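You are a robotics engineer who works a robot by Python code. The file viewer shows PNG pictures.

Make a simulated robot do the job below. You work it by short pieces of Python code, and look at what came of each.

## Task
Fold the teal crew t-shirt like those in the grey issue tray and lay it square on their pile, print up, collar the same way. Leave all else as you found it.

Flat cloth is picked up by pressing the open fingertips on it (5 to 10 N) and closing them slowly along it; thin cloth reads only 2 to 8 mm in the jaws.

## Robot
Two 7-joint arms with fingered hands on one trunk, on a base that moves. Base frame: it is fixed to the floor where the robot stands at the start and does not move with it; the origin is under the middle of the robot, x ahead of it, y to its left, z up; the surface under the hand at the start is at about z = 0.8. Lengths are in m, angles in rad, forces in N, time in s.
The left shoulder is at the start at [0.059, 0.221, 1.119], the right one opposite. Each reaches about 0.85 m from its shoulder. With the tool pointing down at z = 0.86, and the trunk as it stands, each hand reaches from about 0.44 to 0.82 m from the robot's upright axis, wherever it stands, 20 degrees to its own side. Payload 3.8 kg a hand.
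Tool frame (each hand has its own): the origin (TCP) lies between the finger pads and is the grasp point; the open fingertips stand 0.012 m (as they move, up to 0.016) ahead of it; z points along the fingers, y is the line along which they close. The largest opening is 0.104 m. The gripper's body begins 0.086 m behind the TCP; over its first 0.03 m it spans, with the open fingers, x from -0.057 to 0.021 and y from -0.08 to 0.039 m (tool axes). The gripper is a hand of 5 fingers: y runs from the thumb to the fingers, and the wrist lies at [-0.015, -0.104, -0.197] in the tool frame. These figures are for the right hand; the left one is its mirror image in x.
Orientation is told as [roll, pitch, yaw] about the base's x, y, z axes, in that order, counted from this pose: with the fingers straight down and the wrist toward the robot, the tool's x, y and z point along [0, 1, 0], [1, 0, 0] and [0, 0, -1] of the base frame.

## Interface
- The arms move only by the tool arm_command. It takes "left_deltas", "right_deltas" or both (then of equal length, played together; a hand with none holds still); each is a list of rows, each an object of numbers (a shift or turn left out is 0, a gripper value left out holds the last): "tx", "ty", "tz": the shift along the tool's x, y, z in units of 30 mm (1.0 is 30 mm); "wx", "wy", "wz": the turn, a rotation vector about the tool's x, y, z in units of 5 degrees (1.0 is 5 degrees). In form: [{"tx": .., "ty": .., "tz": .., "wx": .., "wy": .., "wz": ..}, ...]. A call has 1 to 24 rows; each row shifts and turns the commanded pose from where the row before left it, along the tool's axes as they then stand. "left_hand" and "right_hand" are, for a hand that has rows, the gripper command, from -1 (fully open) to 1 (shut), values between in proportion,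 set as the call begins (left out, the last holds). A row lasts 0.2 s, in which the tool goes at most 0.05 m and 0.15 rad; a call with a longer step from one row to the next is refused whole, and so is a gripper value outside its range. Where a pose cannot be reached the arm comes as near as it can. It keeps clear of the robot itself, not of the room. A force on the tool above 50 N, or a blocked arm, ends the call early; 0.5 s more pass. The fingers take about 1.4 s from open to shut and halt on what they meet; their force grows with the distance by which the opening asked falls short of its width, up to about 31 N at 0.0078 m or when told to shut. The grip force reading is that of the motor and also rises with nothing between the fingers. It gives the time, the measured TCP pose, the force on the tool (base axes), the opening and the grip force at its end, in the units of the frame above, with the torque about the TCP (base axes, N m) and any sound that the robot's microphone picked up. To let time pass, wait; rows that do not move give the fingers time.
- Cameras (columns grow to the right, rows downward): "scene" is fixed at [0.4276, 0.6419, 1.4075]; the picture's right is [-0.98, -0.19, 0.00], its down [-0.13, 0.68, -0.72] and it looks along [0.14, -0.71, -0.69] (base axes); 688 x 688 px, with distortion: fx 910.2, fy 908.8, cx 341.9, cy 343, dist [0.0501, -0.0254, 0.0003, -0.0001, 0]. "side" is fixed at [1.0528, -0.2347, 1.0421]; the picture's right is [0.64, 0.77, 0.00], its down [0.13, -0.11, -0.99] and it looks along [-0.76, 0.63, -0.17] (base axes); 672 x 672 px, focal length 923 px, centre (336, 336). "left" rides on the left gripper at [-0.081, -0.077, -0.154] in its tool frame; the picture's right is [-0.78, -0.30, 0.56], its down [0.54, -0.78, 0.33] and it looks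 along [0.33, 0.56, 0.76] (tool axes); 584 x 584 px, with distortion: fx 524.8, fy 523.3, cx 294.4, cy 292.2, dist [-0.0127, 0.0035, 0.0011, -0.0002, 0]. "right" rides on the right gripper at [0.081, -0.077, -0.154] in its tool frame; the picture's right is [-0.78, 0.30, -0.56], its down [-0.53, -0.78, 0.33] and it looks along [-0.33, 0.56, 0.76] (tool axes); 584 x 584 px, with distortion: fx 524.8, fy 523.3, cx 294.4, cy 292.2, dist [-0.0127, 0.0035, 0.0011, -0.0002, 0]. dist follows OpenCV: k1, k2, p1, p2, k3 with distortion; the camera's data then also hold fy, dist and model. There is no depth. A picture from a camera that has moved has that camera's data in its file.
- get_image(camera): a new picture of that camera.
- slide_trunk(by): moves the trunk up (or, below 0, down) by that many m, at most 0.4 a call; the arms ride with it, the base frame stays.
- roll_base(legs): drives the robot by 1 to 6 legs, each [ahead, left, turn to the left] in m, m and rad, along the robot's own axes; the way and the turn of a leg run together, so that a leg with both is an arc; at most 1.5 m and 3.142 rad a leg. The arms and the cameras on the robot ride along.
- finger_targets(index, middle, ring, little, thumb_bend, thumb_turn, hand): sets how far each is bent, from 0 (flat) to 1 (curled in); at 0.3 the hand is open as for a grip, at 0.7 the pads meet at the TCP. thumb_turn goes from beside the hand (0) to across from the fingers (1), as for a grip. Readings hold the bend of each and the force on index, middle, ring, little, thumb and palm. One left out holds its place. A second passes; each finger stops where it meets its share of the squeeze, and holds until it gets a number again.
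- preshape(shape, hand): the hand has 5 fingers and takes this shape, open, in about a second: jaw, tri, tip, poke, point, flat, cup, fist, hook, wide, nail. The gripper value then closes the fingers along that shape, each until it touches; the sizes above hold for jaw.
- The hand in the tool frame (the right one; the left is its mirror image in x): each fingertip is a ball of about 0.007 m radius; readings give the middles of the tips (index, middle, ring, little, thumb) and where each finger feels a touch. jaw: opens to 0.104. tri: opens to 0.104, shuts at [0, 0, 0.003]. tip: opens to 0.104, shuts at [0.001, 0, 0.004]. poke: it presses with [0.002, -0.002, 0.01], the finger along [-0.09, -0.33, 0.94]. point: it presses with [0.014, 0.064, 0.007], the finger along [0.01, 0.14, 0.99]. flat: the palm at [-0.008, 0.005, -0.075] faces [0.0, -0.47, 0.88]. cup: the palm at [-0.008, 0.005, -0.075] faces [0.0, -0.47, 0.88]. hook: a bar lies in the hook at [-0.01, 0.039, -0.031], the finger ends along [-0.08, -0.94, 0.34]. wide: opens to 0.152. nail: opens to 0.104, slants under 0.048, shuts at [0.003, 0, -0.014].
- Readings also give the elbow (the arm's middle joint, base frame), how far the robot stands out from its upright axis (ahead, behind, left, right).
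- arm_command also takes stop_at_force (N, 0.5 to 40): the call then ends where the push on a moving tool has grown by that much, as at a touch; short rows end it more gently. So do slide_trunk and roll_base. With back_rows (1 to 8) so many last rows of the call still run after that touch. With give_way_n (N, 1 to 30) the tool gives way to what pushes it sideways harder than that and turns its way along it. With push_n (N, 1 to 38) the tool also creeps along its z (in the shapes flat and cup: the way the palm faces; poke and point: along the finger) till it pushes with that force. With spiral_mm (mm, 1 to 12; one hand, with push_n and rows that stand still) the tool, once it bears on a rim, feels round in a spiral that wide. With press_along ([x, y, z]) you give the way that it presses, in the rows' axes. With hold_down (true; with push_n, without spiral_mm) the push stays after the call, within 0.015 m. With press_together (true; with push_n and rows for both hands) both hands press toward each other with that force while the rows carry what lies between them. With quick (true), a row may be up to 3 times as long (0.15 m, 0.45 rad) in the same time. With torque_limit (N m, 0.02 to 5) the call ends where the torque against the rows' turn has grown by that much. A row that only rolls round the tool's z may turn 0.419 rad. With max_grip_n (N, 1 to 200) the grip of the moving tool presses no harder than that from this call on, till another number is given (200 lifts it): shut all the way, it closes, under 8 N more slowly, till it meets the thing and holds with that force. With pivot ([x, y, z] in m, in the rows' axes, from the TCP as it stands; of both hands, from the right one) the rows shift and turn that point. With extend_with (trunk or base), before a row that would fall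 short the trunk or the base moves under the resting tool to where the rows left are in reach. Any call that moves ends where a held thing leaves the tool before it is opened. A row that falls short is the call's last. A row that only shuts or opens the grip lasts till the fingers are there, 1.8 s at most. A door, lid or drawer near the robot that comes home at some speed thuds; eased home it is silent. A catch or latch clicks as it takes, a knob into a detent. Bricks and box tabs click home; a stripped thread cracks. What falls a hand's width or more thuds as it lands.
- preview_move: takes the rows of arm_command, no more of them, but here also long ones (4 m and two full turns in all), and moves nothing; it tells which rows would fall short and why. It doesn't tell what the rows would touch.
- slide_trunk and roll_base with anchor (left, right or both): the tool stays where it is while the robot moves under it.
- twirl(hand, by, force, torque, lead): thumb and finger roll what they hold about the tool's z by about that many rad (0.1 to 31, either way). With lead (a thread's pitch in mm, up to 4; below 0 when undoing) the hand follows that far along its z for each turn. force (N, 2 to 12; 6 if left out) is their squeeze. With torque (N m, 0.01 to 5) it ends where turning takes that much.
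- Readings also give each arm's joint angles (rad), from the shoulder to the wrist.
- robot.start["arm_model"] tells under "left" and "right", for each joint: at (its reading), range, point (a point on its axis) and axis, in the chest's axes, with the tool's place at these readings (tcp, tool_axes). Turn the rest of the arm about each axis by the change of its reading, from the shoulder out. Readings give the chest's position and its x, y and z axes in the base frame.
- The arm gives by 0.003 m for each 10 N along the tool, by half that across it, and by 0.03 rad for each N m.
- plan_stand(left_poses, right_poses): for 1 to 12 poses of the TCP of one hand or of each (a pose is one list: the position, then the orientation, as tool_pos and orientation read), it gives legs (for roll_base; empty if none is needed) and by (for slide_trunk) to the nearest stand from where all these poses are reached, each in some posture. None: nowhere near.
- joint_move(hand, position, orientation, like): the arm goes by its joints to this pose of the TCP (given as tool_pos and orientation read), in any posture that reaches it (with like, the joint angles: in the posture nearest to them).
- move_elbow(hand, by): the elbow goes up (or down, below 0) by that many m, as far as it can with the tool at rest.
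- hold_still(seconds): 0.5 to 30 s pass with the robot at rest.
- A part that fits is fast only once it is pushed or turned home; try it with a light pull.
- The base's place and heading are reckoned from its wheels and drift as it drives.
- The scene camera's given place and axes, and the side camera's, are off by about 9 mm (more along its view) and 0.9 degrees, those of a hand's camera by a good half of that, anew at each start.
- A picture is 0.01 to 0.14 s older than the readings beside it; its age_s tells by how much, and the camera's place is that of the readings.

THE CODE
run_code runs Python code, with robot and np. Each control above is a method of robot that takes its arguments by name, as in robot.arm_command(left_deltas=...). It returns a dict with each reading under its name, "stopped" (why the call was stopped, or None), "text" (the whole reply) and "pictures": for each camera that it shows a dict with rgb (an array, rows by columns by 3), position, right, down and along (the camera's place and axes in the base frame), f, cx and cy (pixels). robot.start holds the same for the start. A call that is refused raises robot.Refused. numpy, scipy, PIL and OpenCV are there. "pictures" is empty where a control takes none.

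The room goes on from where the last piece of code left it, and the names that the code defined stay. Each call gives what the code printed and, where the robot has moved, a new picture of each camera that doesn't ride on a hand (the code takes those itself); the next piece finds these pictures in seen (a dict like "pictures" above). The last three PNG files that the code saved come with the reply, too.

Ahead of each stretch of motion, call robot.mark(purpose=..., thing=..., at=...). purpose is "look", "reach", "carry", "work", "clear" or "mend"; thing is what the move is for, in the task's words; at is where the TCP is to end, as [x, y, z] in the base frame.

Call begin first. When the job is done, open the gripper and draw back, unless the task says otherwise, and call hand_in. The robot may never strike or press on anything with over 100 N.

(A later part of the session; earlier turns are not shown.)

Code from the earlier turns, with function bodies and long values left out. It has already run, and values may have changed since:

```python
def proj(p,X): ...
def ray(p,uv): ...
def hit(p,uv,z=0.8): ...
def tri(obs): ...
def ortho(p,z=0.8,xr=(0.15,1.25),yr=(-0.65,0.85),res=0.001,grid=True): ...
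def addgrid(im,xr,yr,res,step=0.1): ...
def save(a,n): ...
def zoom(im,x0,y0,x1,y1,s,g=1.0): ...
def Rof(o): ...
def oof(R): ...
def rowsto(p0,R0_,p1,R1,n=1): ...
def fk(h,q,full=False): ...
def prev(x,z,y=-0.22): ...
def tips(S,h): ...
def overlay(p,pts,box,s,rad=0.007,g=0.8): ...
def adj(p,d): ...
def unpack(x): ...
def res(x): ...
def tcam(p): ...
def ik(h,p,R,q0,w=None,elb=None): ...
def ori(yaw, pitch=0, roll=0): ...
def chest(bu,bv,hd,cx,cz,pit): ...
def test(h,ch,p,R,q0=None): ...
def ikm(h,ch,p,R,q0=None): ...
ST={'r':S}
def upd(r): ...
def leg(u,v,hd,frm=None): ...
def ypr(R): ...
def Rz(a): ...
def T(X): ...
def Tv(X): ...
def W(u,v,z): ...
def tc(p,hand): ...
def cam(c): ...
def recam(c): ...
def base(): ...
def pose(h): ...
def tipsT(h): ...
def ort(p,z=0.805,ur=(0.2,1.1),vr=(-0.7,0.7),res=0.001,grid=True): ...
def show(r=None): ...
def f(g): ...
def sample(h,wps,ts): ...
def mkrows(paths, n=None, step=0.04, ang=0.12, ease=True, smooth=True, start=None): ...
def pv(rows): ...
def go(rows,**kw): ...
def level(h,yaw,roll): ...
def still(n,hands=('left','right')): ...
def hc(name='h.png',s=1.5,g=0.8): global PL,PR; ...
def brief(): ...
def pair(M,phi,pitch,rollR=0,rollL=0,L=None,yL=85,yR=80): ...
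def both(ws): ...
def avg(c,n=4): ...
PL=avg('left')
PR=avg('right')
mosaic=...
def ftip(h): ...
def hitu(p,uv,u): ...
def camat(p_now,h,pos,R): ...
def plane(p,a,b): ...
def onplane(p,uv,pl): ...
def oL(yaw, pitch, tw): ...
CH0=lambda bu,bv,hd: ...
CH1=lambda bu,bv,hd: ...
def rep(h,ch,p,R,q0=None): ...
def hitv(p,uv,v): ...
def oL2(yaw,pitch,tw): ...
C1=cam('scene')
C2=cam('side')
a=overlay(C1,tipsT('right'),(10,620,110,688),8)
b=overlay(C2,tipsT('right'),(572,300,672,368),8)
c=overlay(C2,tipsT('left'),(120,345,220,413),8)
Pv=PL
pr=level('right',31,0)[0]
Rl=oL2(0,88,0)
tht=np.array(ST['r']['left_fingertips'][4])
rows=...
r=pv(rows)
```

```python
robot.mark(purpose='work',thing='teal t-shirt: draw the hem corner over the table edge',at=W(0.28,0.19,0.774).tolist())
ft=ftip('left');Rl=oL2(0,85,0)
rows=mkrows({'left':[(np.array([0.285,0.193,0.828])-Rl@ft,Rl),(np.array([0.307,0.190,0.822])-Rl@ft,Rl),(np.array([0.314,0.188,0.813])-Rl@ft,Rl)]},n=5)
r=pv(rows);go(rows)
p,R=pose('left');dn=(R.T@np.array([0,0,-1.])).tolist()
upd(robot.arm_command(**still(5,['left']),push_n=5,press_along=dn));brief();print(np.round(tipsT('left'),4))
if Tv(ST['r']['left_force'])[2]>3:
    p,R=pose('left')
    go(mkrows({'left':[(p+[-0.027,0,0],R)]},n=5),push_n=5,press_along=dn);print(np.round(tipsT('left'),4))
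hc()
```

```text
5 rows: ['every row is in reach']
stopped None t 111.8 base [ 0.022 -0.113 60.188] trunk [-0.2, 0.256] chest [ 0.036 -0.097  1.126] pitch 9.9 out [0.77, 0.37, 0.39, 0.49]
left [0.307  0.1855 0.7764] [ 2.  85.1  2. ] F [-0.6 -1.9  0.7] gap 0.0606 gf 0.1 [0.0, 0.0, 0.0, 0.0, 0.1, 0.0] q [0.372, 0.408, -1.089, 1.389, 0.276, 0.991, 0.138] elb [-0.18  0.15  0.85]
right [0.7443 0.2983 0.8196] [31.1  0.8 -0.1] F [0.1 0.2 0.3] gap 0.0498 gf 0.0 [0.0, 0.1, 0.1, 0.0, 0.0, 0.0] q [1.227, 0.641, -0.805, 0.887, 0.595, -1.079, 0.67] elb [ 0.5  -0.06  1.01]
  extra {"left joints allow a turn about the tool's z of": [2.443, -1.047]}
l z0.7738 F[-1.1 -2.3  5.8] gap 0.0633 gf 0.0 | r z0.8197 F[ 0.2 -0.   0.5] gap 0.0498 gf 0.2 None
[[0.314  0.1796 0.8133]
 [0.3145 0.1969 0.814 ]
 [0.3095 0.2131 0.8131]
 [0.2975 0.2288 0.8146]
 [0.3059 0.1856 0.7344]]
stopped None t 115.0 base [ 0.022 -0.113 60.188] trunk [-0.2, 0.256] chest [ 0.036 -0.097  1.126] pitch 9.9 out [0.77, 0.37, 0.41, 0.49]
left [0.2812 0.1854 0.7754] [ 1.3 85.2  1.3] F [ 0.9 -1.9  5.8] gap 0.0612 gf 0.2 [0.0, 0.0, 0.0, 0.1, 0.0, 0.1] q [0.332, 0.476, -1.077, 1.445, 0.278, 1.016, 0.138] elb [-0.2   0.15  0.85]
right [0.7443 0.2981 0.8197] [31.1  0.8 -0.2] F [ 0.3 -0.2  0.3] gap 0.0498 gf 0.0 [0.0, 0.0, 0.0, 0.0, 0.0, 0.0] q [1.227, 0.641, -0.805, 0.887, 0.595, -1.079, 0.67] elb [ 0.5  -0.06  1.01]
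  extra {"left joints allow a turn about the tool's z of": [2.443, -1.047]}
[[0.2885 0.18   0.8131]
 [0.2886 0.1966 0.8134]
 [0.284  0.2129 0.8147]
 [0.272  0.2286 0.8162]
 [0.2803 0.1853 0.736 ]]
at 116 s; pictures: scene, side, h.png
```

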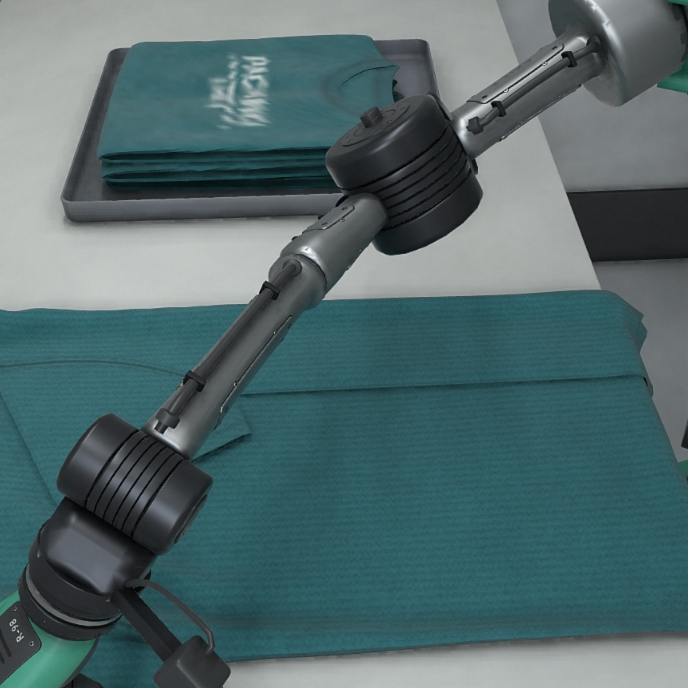

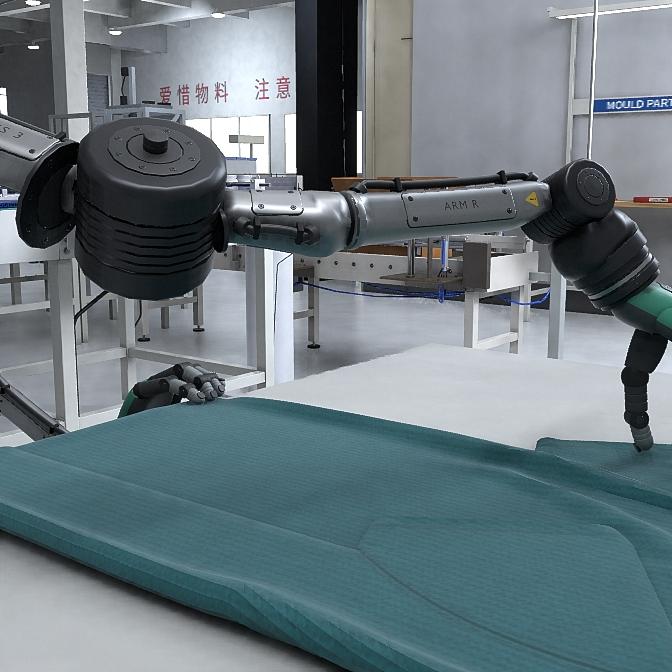

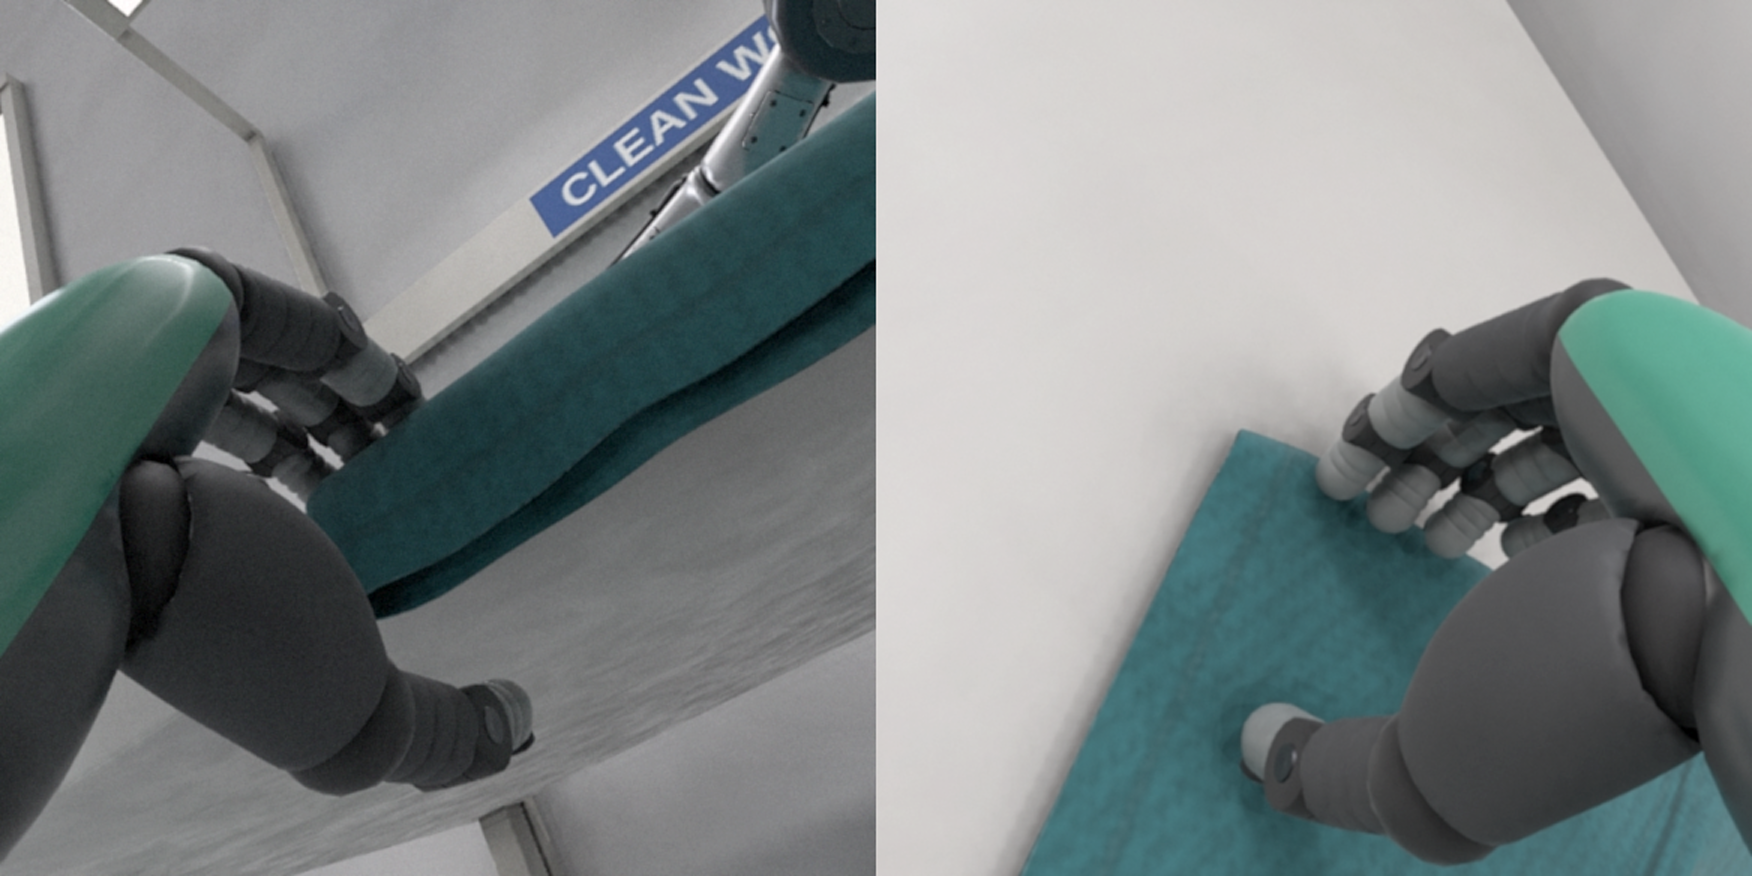

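```python
for uv in [(385,617),(430,597),(500,557)]: print([np.round(hitu(PL,np.array(uv)/1.5,u),4).tolist() for u in (0.268,0.275)])
tipS=hit(PR,((1241-876)/1.5,430/1.5),0.807);c2=hit(PR,((1025-876)/1.5,872/1.5),0.807);d=(c2-tipS)/np.linalg.norm(c2-tipS);print(tipS,d)
pc=tipS+0.042*d+0.022*np.array([-d[1],d[0],0]);print(pc)
yawS=np.degrees(np.arctan2(-d[1],-d[0]));print(yawS)
p,R=pose('left');th=tipsT('left')[4];Rl=oL2(0,85,0)
ws=[(p+np.array(t)-th,Rl) for t in [(0.287,0.194,0.755),(0.275,0.195,0.766),(0.262,0.195,0.774)]]
wr=[([pose('right')[0][0],pose('right')[0][1],0.823],ori(31,pr,0)),([pc[0],pc[1],0.823],ori(yawS,pr,0)),([pc[0],pc[1],0.819],ori(yawS,pr,0))]
rows=mkrows({'left':ws,'right':wr},n=6)
r=pv(rows)
robot.mark(purpose='reach',thing='teal t-shirt (hem corner and sleeve)',at=W(*ws[-1][0]).tolist())
go(rows);print(np.round(tipsT('left'),4));hc()
```

```text
[[0.268, 0.1957, 0.7648], [0.275, 0.2001, 0.7675]]
[[0.268, 0.1835, 0.7634], [0.275, 0.1873, 0.7661]]
[[0.268, 0.165, 0.7631], [0.275, 0.1678, 0.7658]]
[0.75445859 0.34340232 0.807     ] [-0.87133157 -0.49069471  0.        ]
[0.72865795 0.30362385 0.807     ]
29.386252892013257
6 rows: ['every row is in reach']
stopped None t 117.4 base [ 0.022 -0.113 60.188] trunk [-0.2, 0.256] chest [ 0.036 -0.097  1.126] pitch 9.9 out [0.77, 0.37, 0.44, 0.48]
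left [0.2619 0.195  0.811 ] [ 2.1 84.9  1.9] F [-0.2 -1.8  0. ] gap 0.0612 gf 0.1 [0.0, 0.0, 0.0, 0.0, 0.0, 0.0] q [0.3, 0.595, -1.033, 1.634, 0.305, 0.932, 0.147] elb [-0.24  0.16  0.87]
right [0.7288 0.304  0.8186] [29.5  0.8 -0.1] F [0.4 0.1 0.3] gap 0.0498 gf 0.2 [0.0, 0.0, 0.0, 0.0, 0.1, 0.0] q [1.208, 0.637, -0.81, 0.946, 0.555, -1.122, 0.75] elb [ 0.49 -0.06  1.01]
  extra {"left joints allow a turn about the tool's z of": [2.443, -1.571], "right joints allow a turn about the tool's z of": [0.698, -0.873]}
[[0.2694 0.1896 0.8487]
 [0.2695 0.2063 0.8489]
 [0.2648 0.2225 0.8502]
 [0.2527 0.2382 0.8518]
 [0.2607 0.1949 0.7716]]
at 118 s; pictures: scene, side, h.png
```

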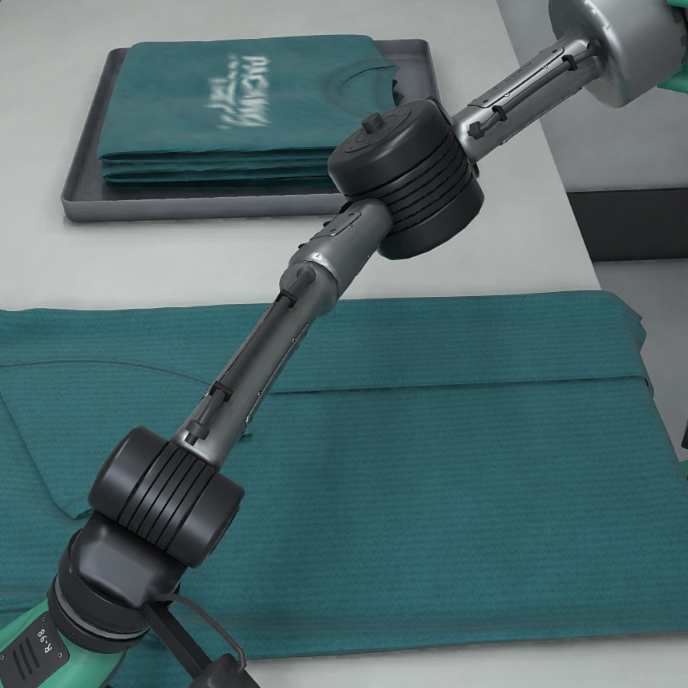

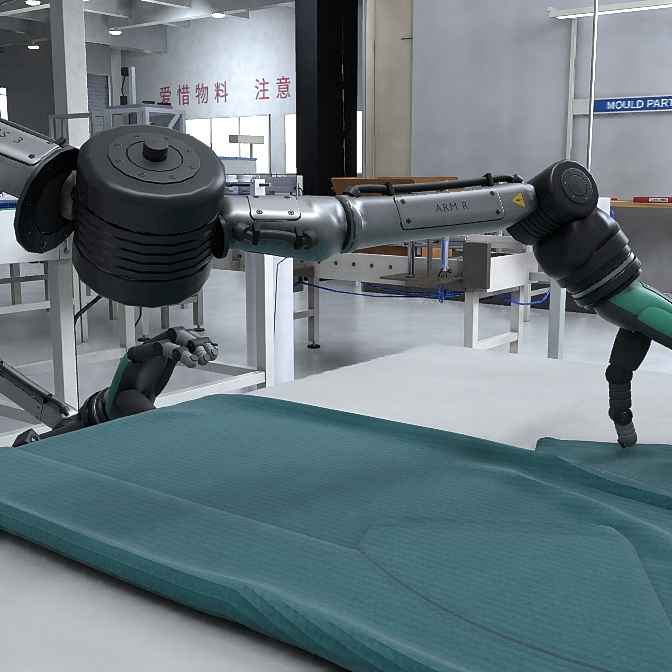

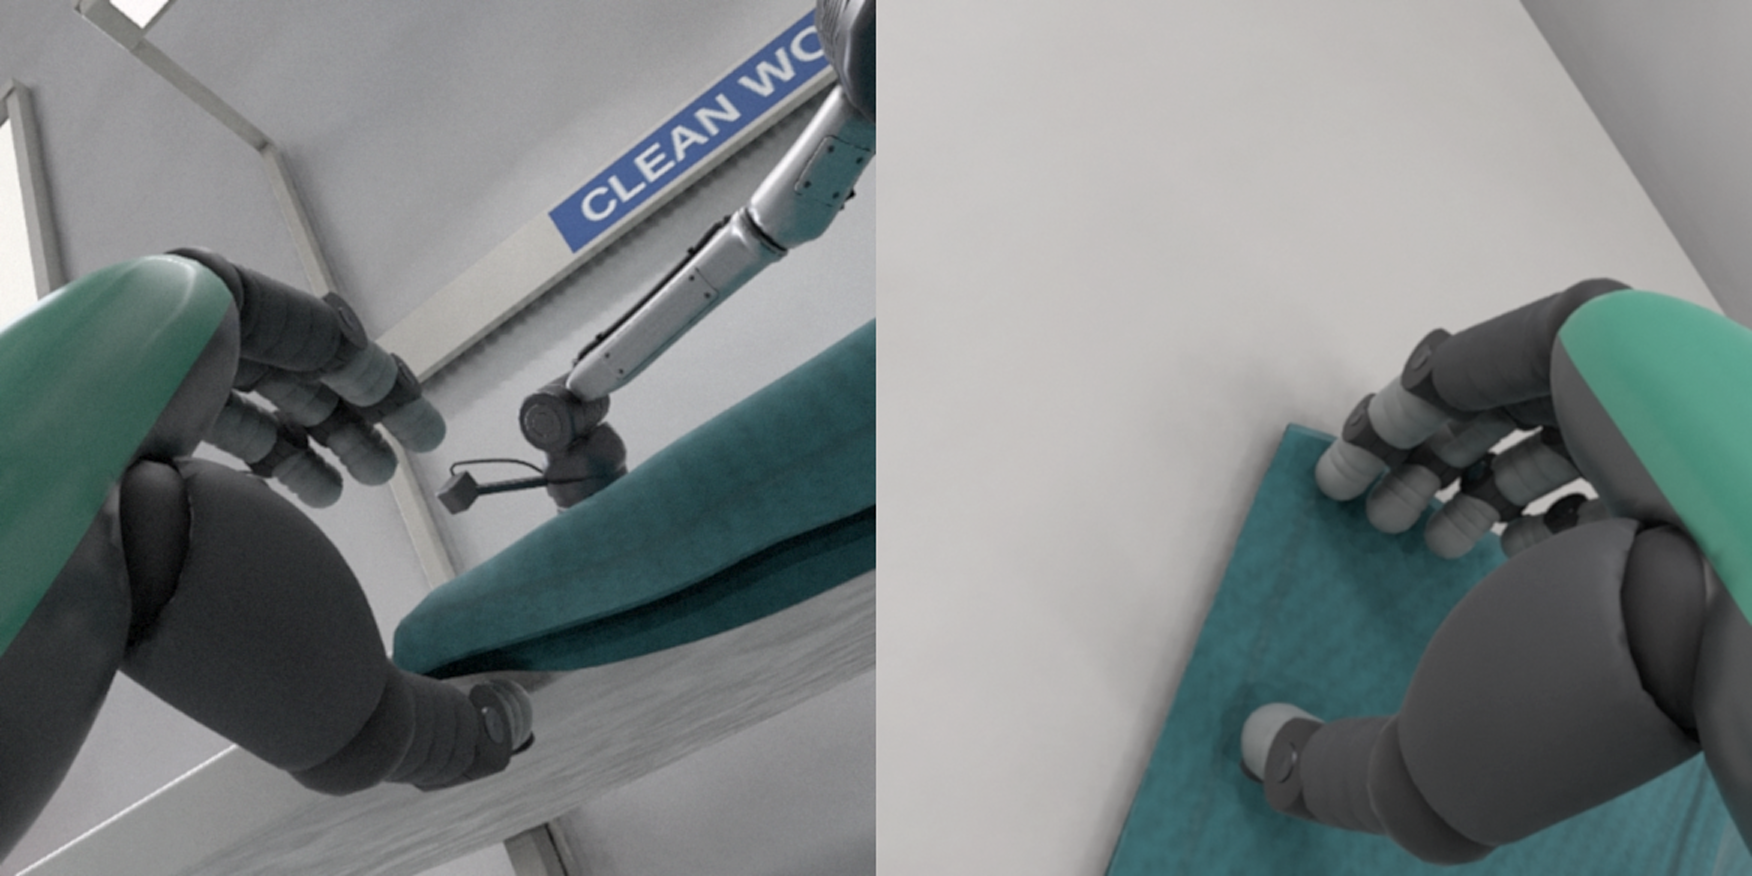

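```python
p,R=pose('left')
go(mkrows({'left':[(p+[-0.004,0,0],R)]},n=5),left_hand=1)
upd(robot.arm_command(**still(6,['right']),push_n=6));brief();print(np.round(tipsT('right'),4))
if Tv(ST['r']['right_force'])[2]>4:
    for g,n,f_ in [(0.3,2,5),(0.6,2,5),(1,4,4)]:
        upd(robot.arm_command(**still(n,['right']),right_hand=g,push_n=f_));brief()
hc()
```

```text
stopped None t 120.8 base [ 0.022 -0.113 60.188] trunk [-0.2, 0.256] chest [ 0.036 -0.097  1.126] pitch 9.9 out [0.77, 0.37, 0.45, 0.48]
left [0.2582 0.1951 0.8111] [ 2.2 85.   2. ] F [-0.2 -2.   0.3] gap 0.0 gf 30.7 [0.0, 0.0, 0.0, 0.0, 0.1, 0.1] q [0.297, 0.604, -1.03, 1.639, 0.307, 0.937, 0.148] elb [-0.24  0.16  0.87]
right [0.7289 0.3041 0.8186] [29.5  0.8 -0.1] F [ 0.3 -0.2  0.2] gap 0.0498 gf 0.1 [0.0, 0.0, 0.0, 0.1, 0.0, 0.1] q [1.208, 0.637, -0.81, 0.946, 0.555, -1.122, 0.75] elb [ 0.49 -0.06  1.01]
  extra {"left joints allow a turn about the tool's z of": [3.142, -1.571]}
l z0.8109 F[-0.  -2.1  0.2] gap 0.0000 gf 31.3 | r z0.8120 F[0.1 0.5 5.1] gap 0.0516 gf 0.0 None
[[0.7555 0.3256 0.8089]
 [0.7638 0.3105 0.8081]
 [0.7717 0.2957 0.8131]
 [0.781  0.2853 0.8246]
 [0.7005 0.2874 0.8083]]
l z0.8110 F[-0.2 -2.   0. ] gap 0.0000 gf 30.7 | r z0.8117 F[-0.8 -1.1  4. ] gap 0.0375 gf 19.0 None
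l z0.8110 F[-0. -2.  0.] gap 0.0000 gf 30.9 | r z0.8110 F[1.1 0.3 7.3] gap 0.0093 gf 1.2 None
l z0.8110 F[ 0.  -1.8  0. ] gap 0.0000 gf 31.0 | r z0.8115 F[ 0.  -0.8  4.8] gap 0.0000 gf 31.4 None
at 127 s; pictures: scene, side, h.png
```

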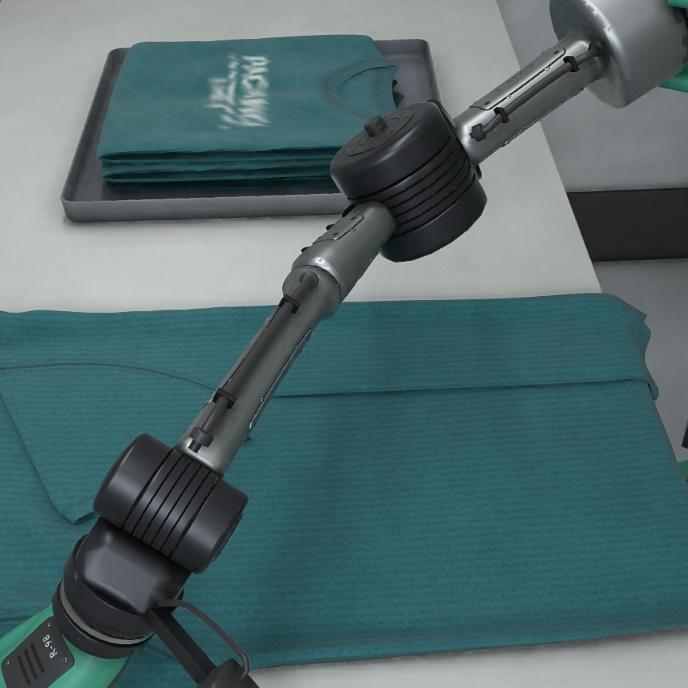

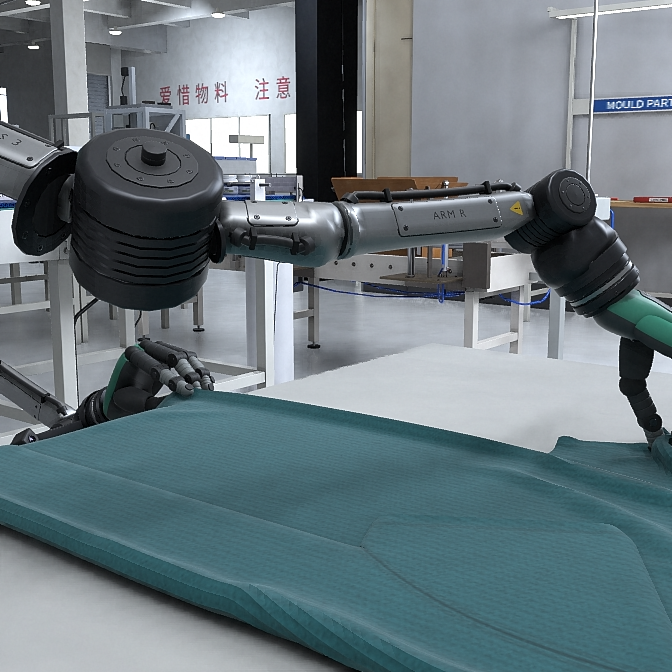

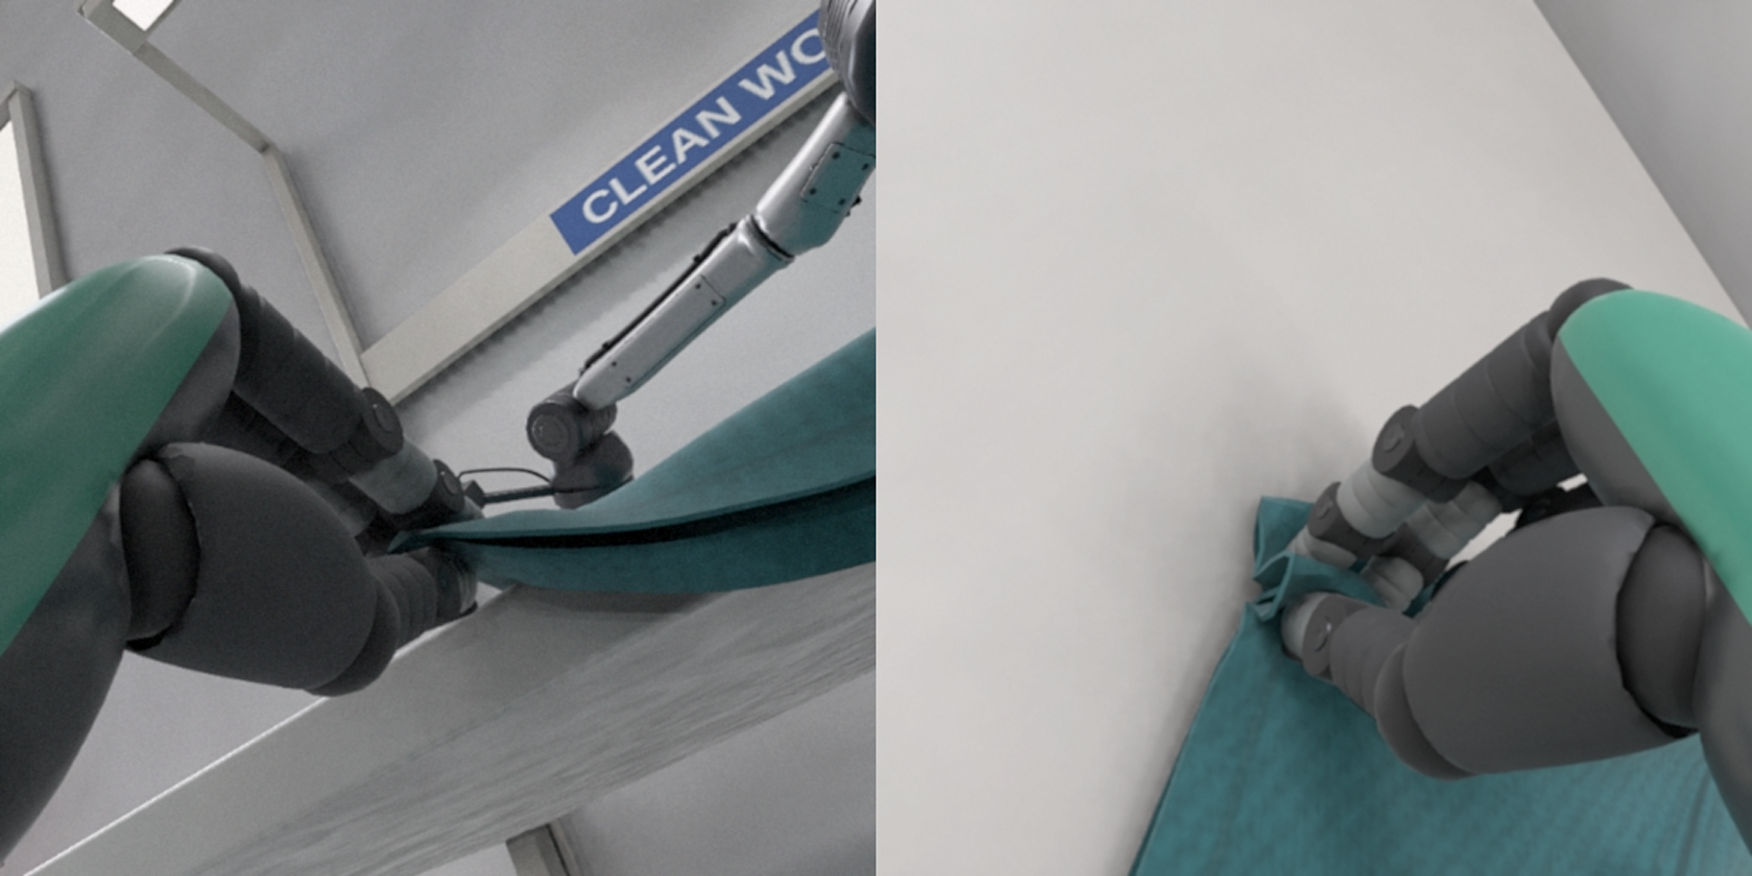

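```python
C1=cam('scene')
for uv in [(590,294),(450,298),(330,302),(100,311),(10,312)]: print(np.round(hit(C1,uv,0.816),4))
pL,RL=pose('left');pR,RR=pose('right')
def arcL(a):
    s=a/180;c=0.138;R_=0.057
    return (np.array([0.258,c+R_*np.cos(np.radians(a)),0.811+0.017*s+0.042*np.sin(np.radians(a))]),oL2(2-12*s,85+3*s,100*s))
def arcR(a):
    s=a/180;c=0.143;R_=0.161
    return (np.array([0.729+0.006*s,c+R_*np.cos(np.radians(a)),0.812+0.028*s+0.125*np.sin(np.radians(a))]),ori(29.5,1,-35*s))
A1=[15,35,55,75,95];A2=[115,135,155,170,180]
rows=mkrows({'left':[arcL(a) for a in A1+A2],'right':[arcR(a) for a in A1+A2]},step=0.03,ang=0.12)
r=pv(rows)
```

```text
[ 0.2965 -0.1365  0.816 ]
[ 0.4338 -0.1378  0.816 ]
[ 0.5516 -0.1379  0.816 ]
[ 0.7747 -0.1359  0.816 ]
[ 0.8611 -0.1388  0.816 ]
17 rows: ['every row is in reach']
at 127 s; pictures: scene, side
```

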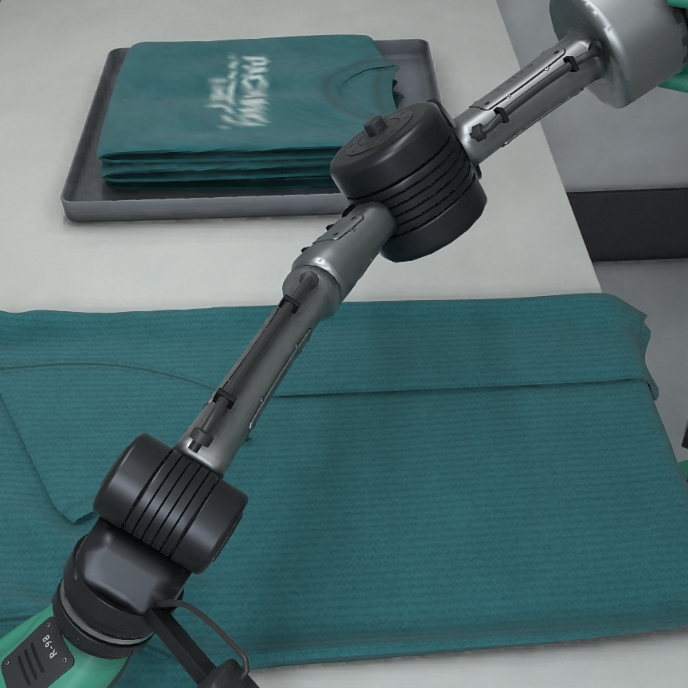

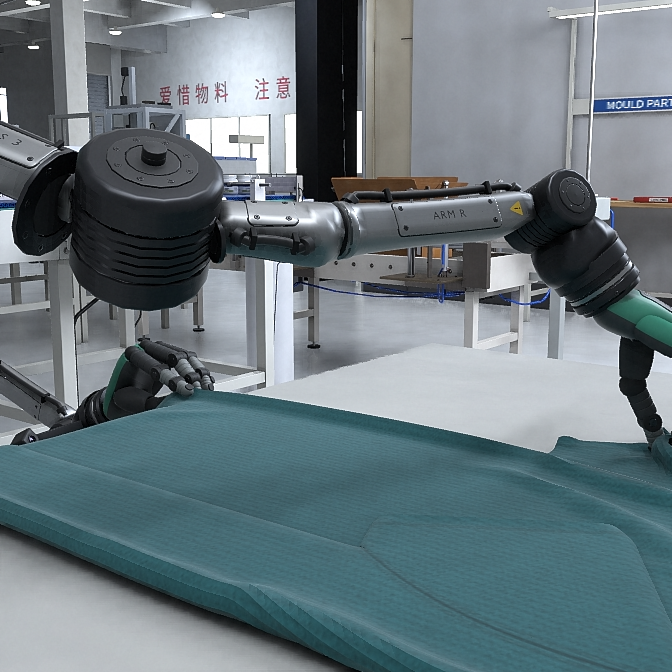

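```python
import inspect
show()
ps=cam('scene'); pd=cam('side')
save(ps['rgb'],'s0.png') if False else None
```

```text
stopped None t 126.4 base [ 0.022 -0.113 60.188] trunk [-0.2, 0.256] chest [ 0.036 -0.098  1.126] pitch 9.9 out [0.75, 0.37, 0.45, 0.47]
left [0.2572 0.1948 0.811 ] [ 1.7 85.   1.6] F [ 0.  -1.8  0. ] gap 0.0 gf 31.0 [0.0, 0.0, 0.1, 0.0, 0.0, 0.0] q [0.295, 0.606, -1.03, 1.639, 0.307, 0.939, 0.148] elb [-0.24  0.16  0.87]
right [0.7286 0.3039 0.8115] [29.5  1.  -0.2] F [ 0.  -0.8  4.8] gap 0.0 gf 31.4 [0.0, 0.0, 0.0, 0.0, 0.0, 0.0] q [1.197, 0.632, -0.808, 0.935, 0.548, -1.103, 0.756] elb [ 0.49 -0.06  1.01]
  extra {'left_mean force': [0.42, -1.92, 0.09], 'right_mean force': [0.11, -0.3, 4.49], "right joints allow a turn about the tool's z of": [0.698, -0.873]}
at 127 s; pictures: none, as the robot has not moved
```

```python
save(mosaic([ps],z=0.805),'m.png')
save(np.hstack([zoom(ps['rgb'],0,0,672,672,1.2,0.8),zoom(pd['rgb'],0,0,672,672,1.2,0.8)]),'s.png')
hc('h.png')
```

```text
at 127 s; pictures: m.png, s.png, h.png
```

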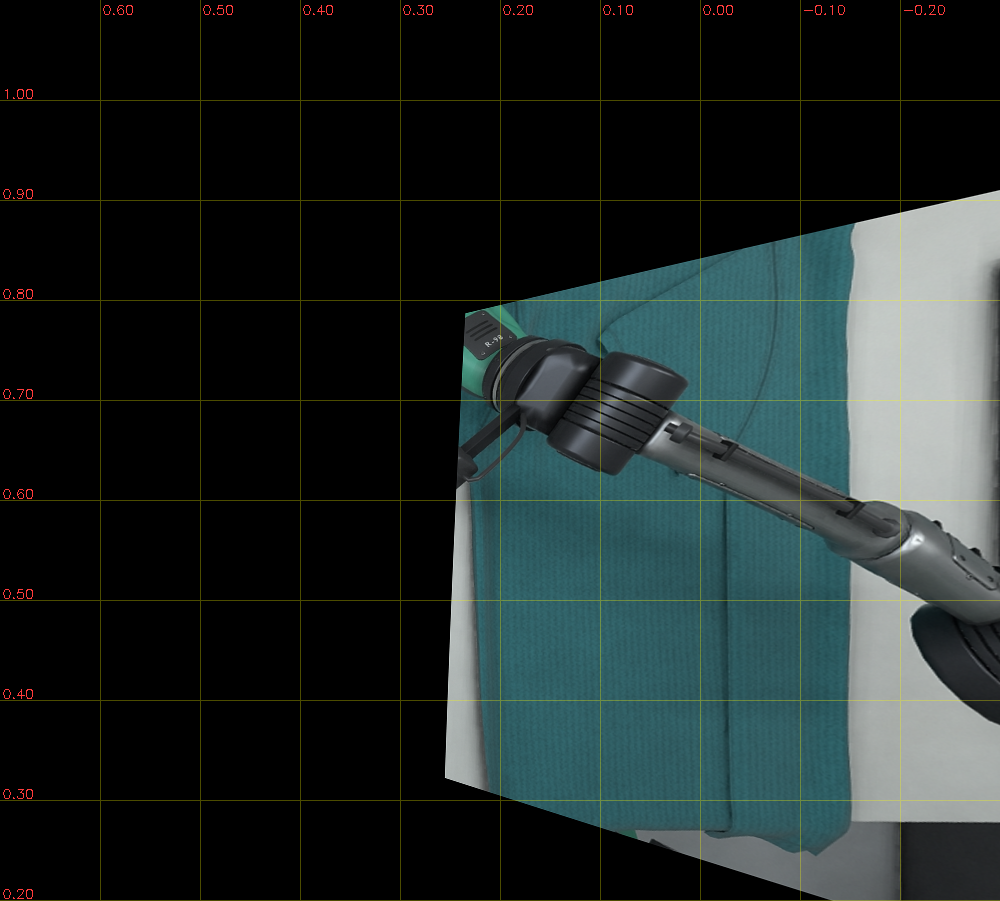

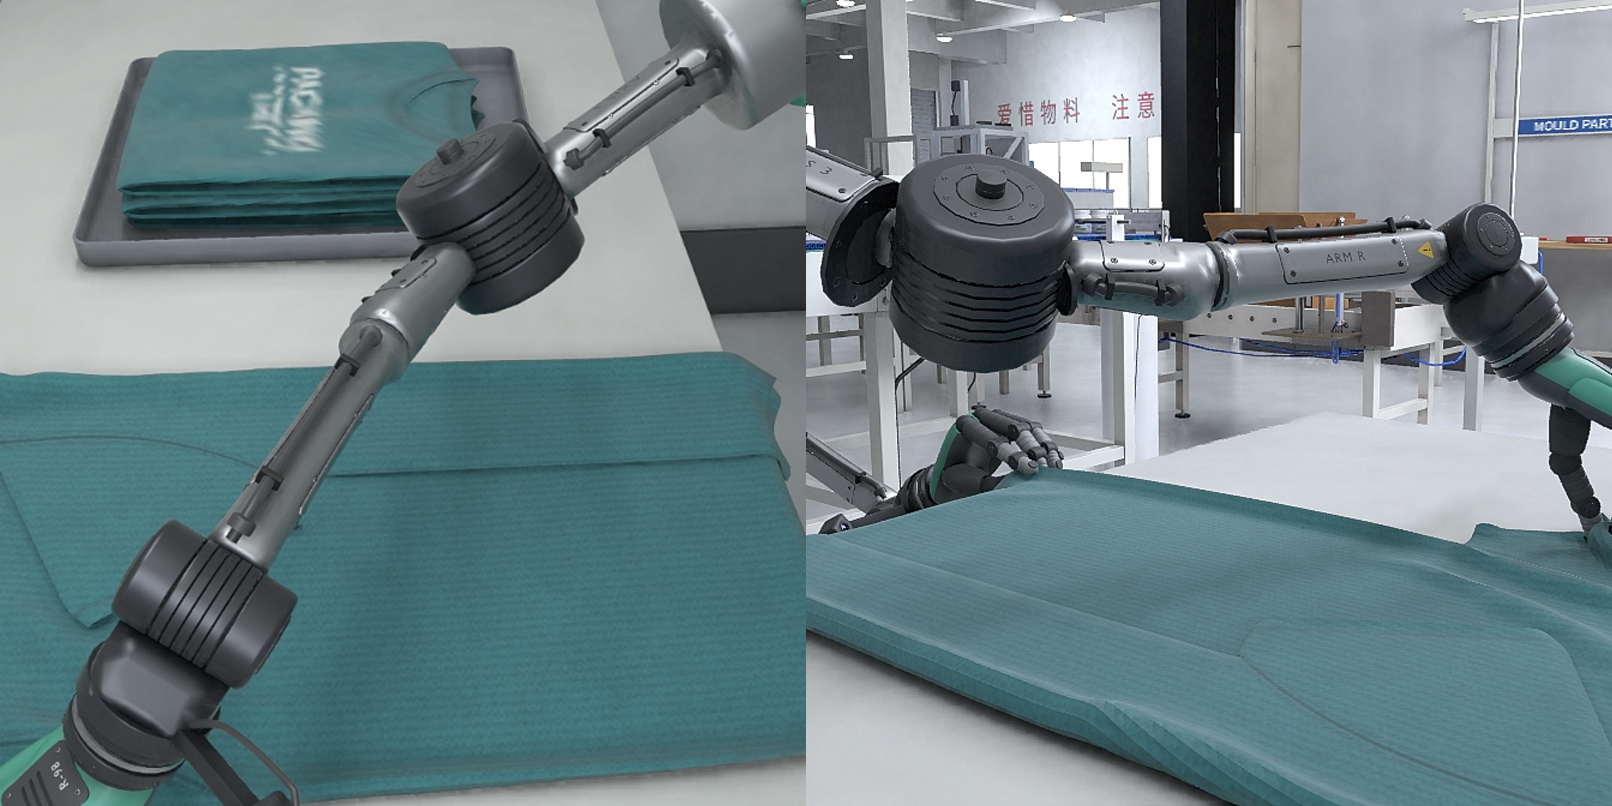

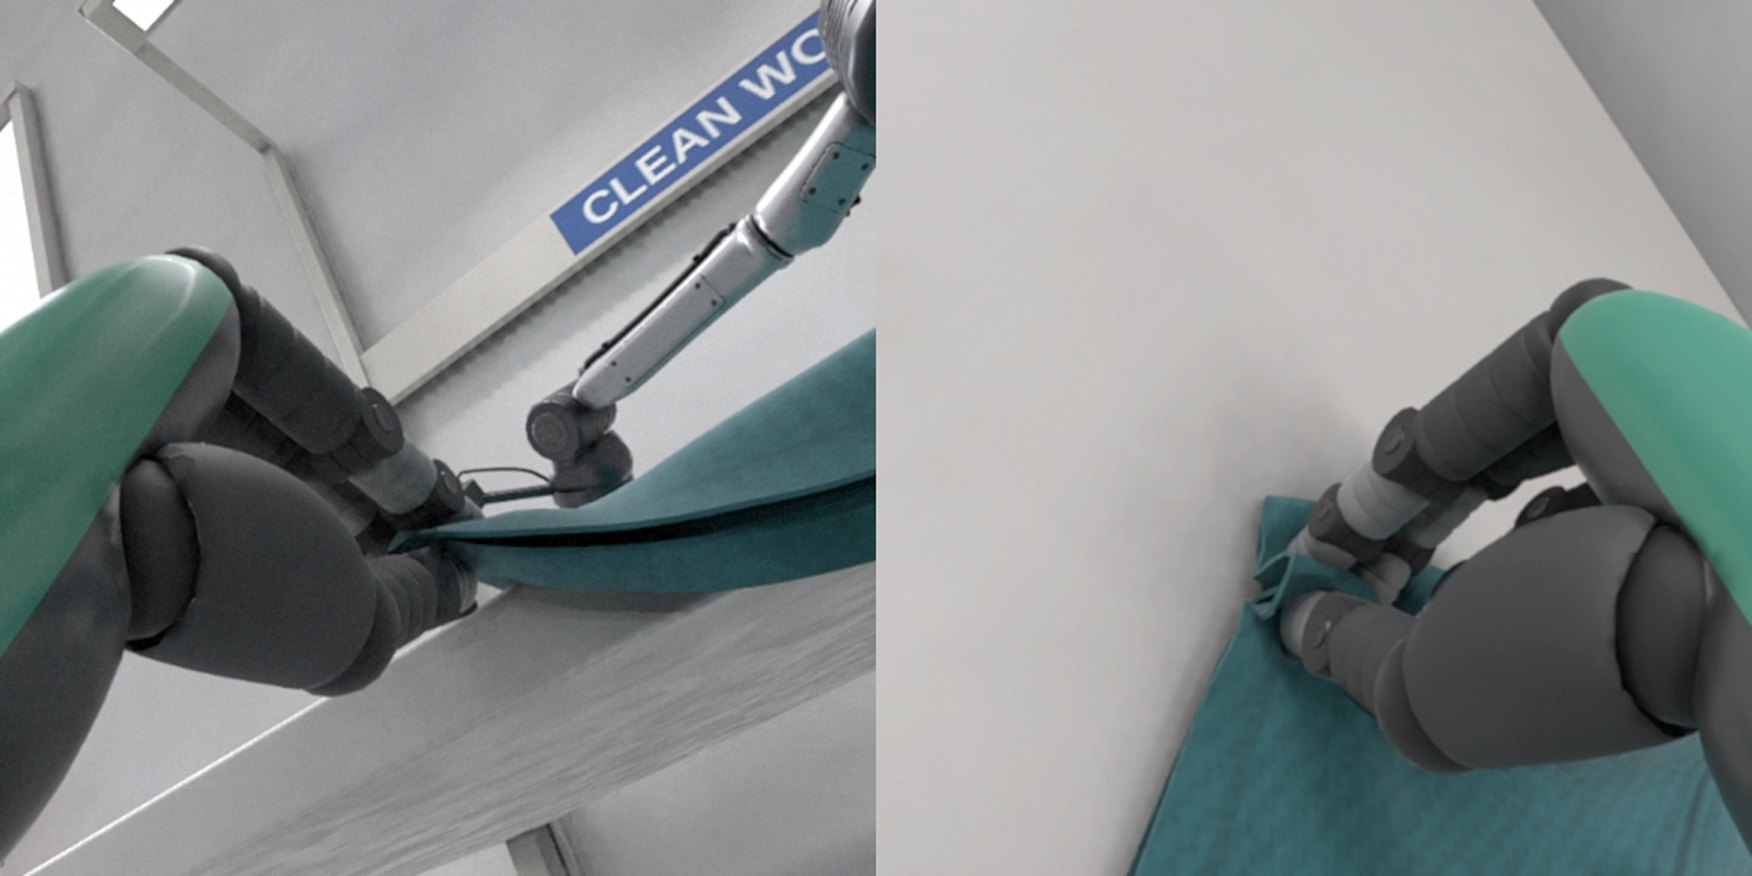

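```python
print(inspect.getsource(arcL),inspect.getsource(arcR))
robot.mark(purpose='work',thing='teal crew t-shirt: fold second side over',at=W(*arcR(180)[0]).tolist())
r1=mkrows({'left':[arcL(a) for a in A1],'right':[arcR(a) for a in A1]},step=0.03,ang=0.12)
pv(r1)
go(r1)
hc('h.png')
```

```text
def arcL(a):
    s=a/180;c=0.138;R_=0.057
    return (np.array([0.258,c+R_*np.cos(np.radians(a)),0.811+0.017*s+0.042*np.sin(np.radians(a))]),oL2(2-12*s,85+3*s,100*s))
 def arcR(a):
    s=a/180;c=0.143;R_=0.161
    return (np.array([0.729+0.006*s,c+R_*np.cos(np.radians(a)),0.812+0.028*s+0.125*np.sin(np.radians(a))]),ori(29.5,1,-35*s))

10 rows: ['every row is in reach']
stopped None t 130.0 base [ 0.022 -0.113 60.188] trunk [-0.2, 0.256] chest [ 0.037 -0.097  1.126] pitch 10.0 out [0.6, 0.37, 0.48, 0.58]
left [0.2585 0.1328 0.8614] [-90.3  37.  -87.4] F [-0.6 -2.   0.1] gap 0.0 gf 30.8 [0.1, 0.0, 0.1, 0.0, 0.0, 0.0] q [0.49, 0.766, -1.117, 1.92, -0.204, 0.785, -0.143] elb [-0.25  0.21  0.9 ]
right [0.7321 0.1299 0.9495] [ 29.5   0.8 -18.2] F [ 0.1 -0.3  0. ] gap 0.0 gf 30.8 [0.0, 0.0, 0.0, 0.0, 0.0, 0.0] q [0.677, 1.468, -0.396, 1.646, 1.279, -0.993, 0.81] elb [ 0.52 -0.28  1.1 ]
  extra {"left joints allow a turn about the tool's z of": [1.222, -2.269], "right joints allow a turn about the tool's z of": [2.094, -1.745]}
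at 130 s; pictures: scene, side, h.png
```

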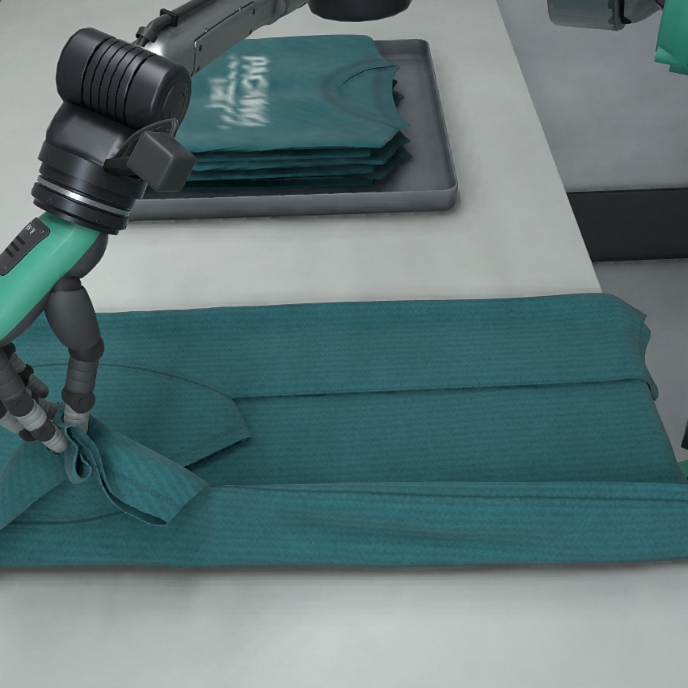

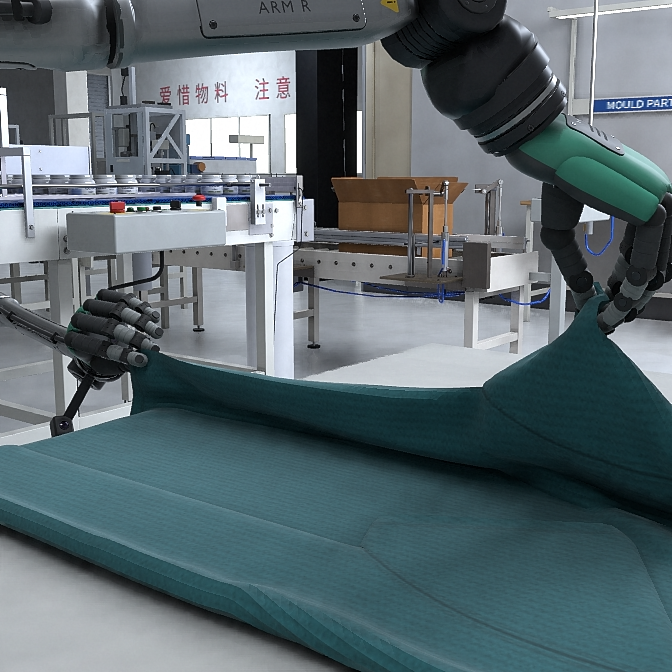

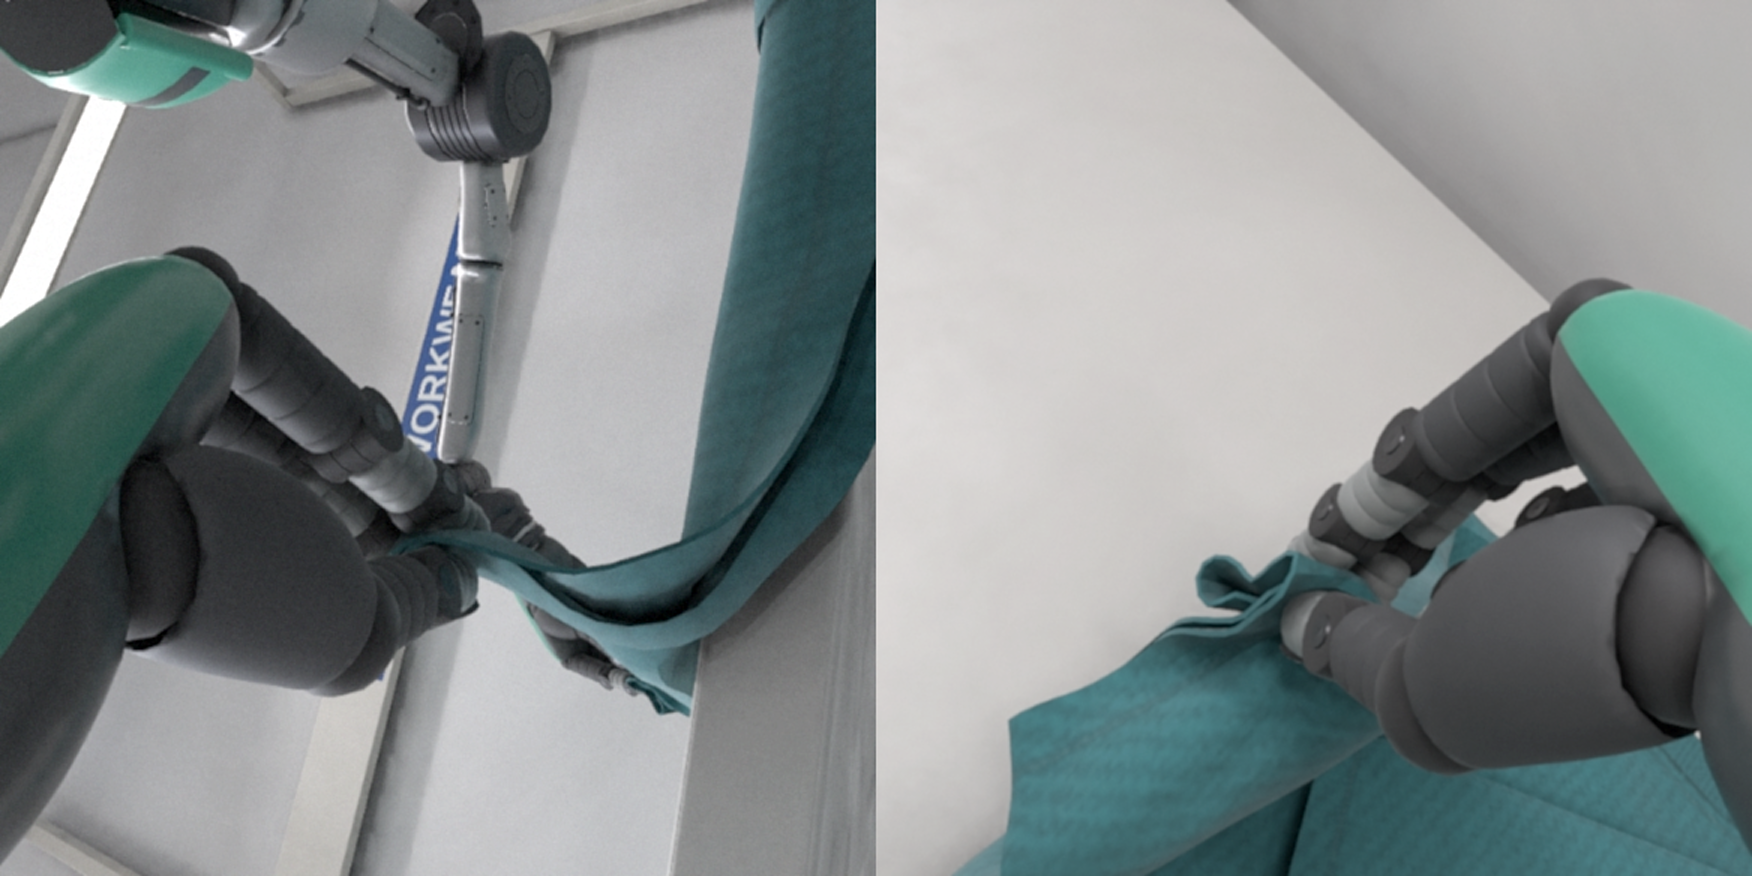

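```python
r2=mkrows({'left':[arcL(a) for a in A2],'right':[arcR(a) for a in A2]},step=0.03,ang=0.12)
pv(r2)
go(r2)
hc('h.png')
ps=cam('scene'); pd=cam('side')
save(mosaic([ps],z=0.81,vr=(-0.3,0.4)),'m.png')
```

```text
9 rows: ['every row is in reach']
stopped None t 132.7 base [ 0.022 -0.113 60.188] trunk [-0.2, 0.256] chest [ 0.037 -0.097  1.126] pitch 9.9 out [0.47, 0.37, 0.48, 0.67]
left [0.2583 0.081  0.8282] [-98.1 -10.  -90.3] F [-1.1 -1.9  0.5] gap 0.0 gf 31.1 [0.0, 0.0, 0.0, 0.0, 0.0, 0.1] q [0.75, 0.812, -1.375, 2.054, -0.777, 0.583, -0.293] elb [-0.24  0.25  0.94]
right [ 0.7347 -0.0179  0.84  ] [ 29.2   1.  -34.7] F [-0.1  0.2  0.6] gap 0.0 gf 31.0 [0.0, 0.1, 0.0, 0.0, 0.1, 0.1] q [1.262, 1.866, -1.602, 1.614, 2.594, -0.375, -0.269] elb [ 0.47 -0.36  1.14]
  extra {"left joints allow a turn about the tool's z of": [0.524, -1.92], "right joints allow a turn about the tool's z of": [0.0, -0.698]}
at 133 s; pictures: scene, side, h.png, m.png
```

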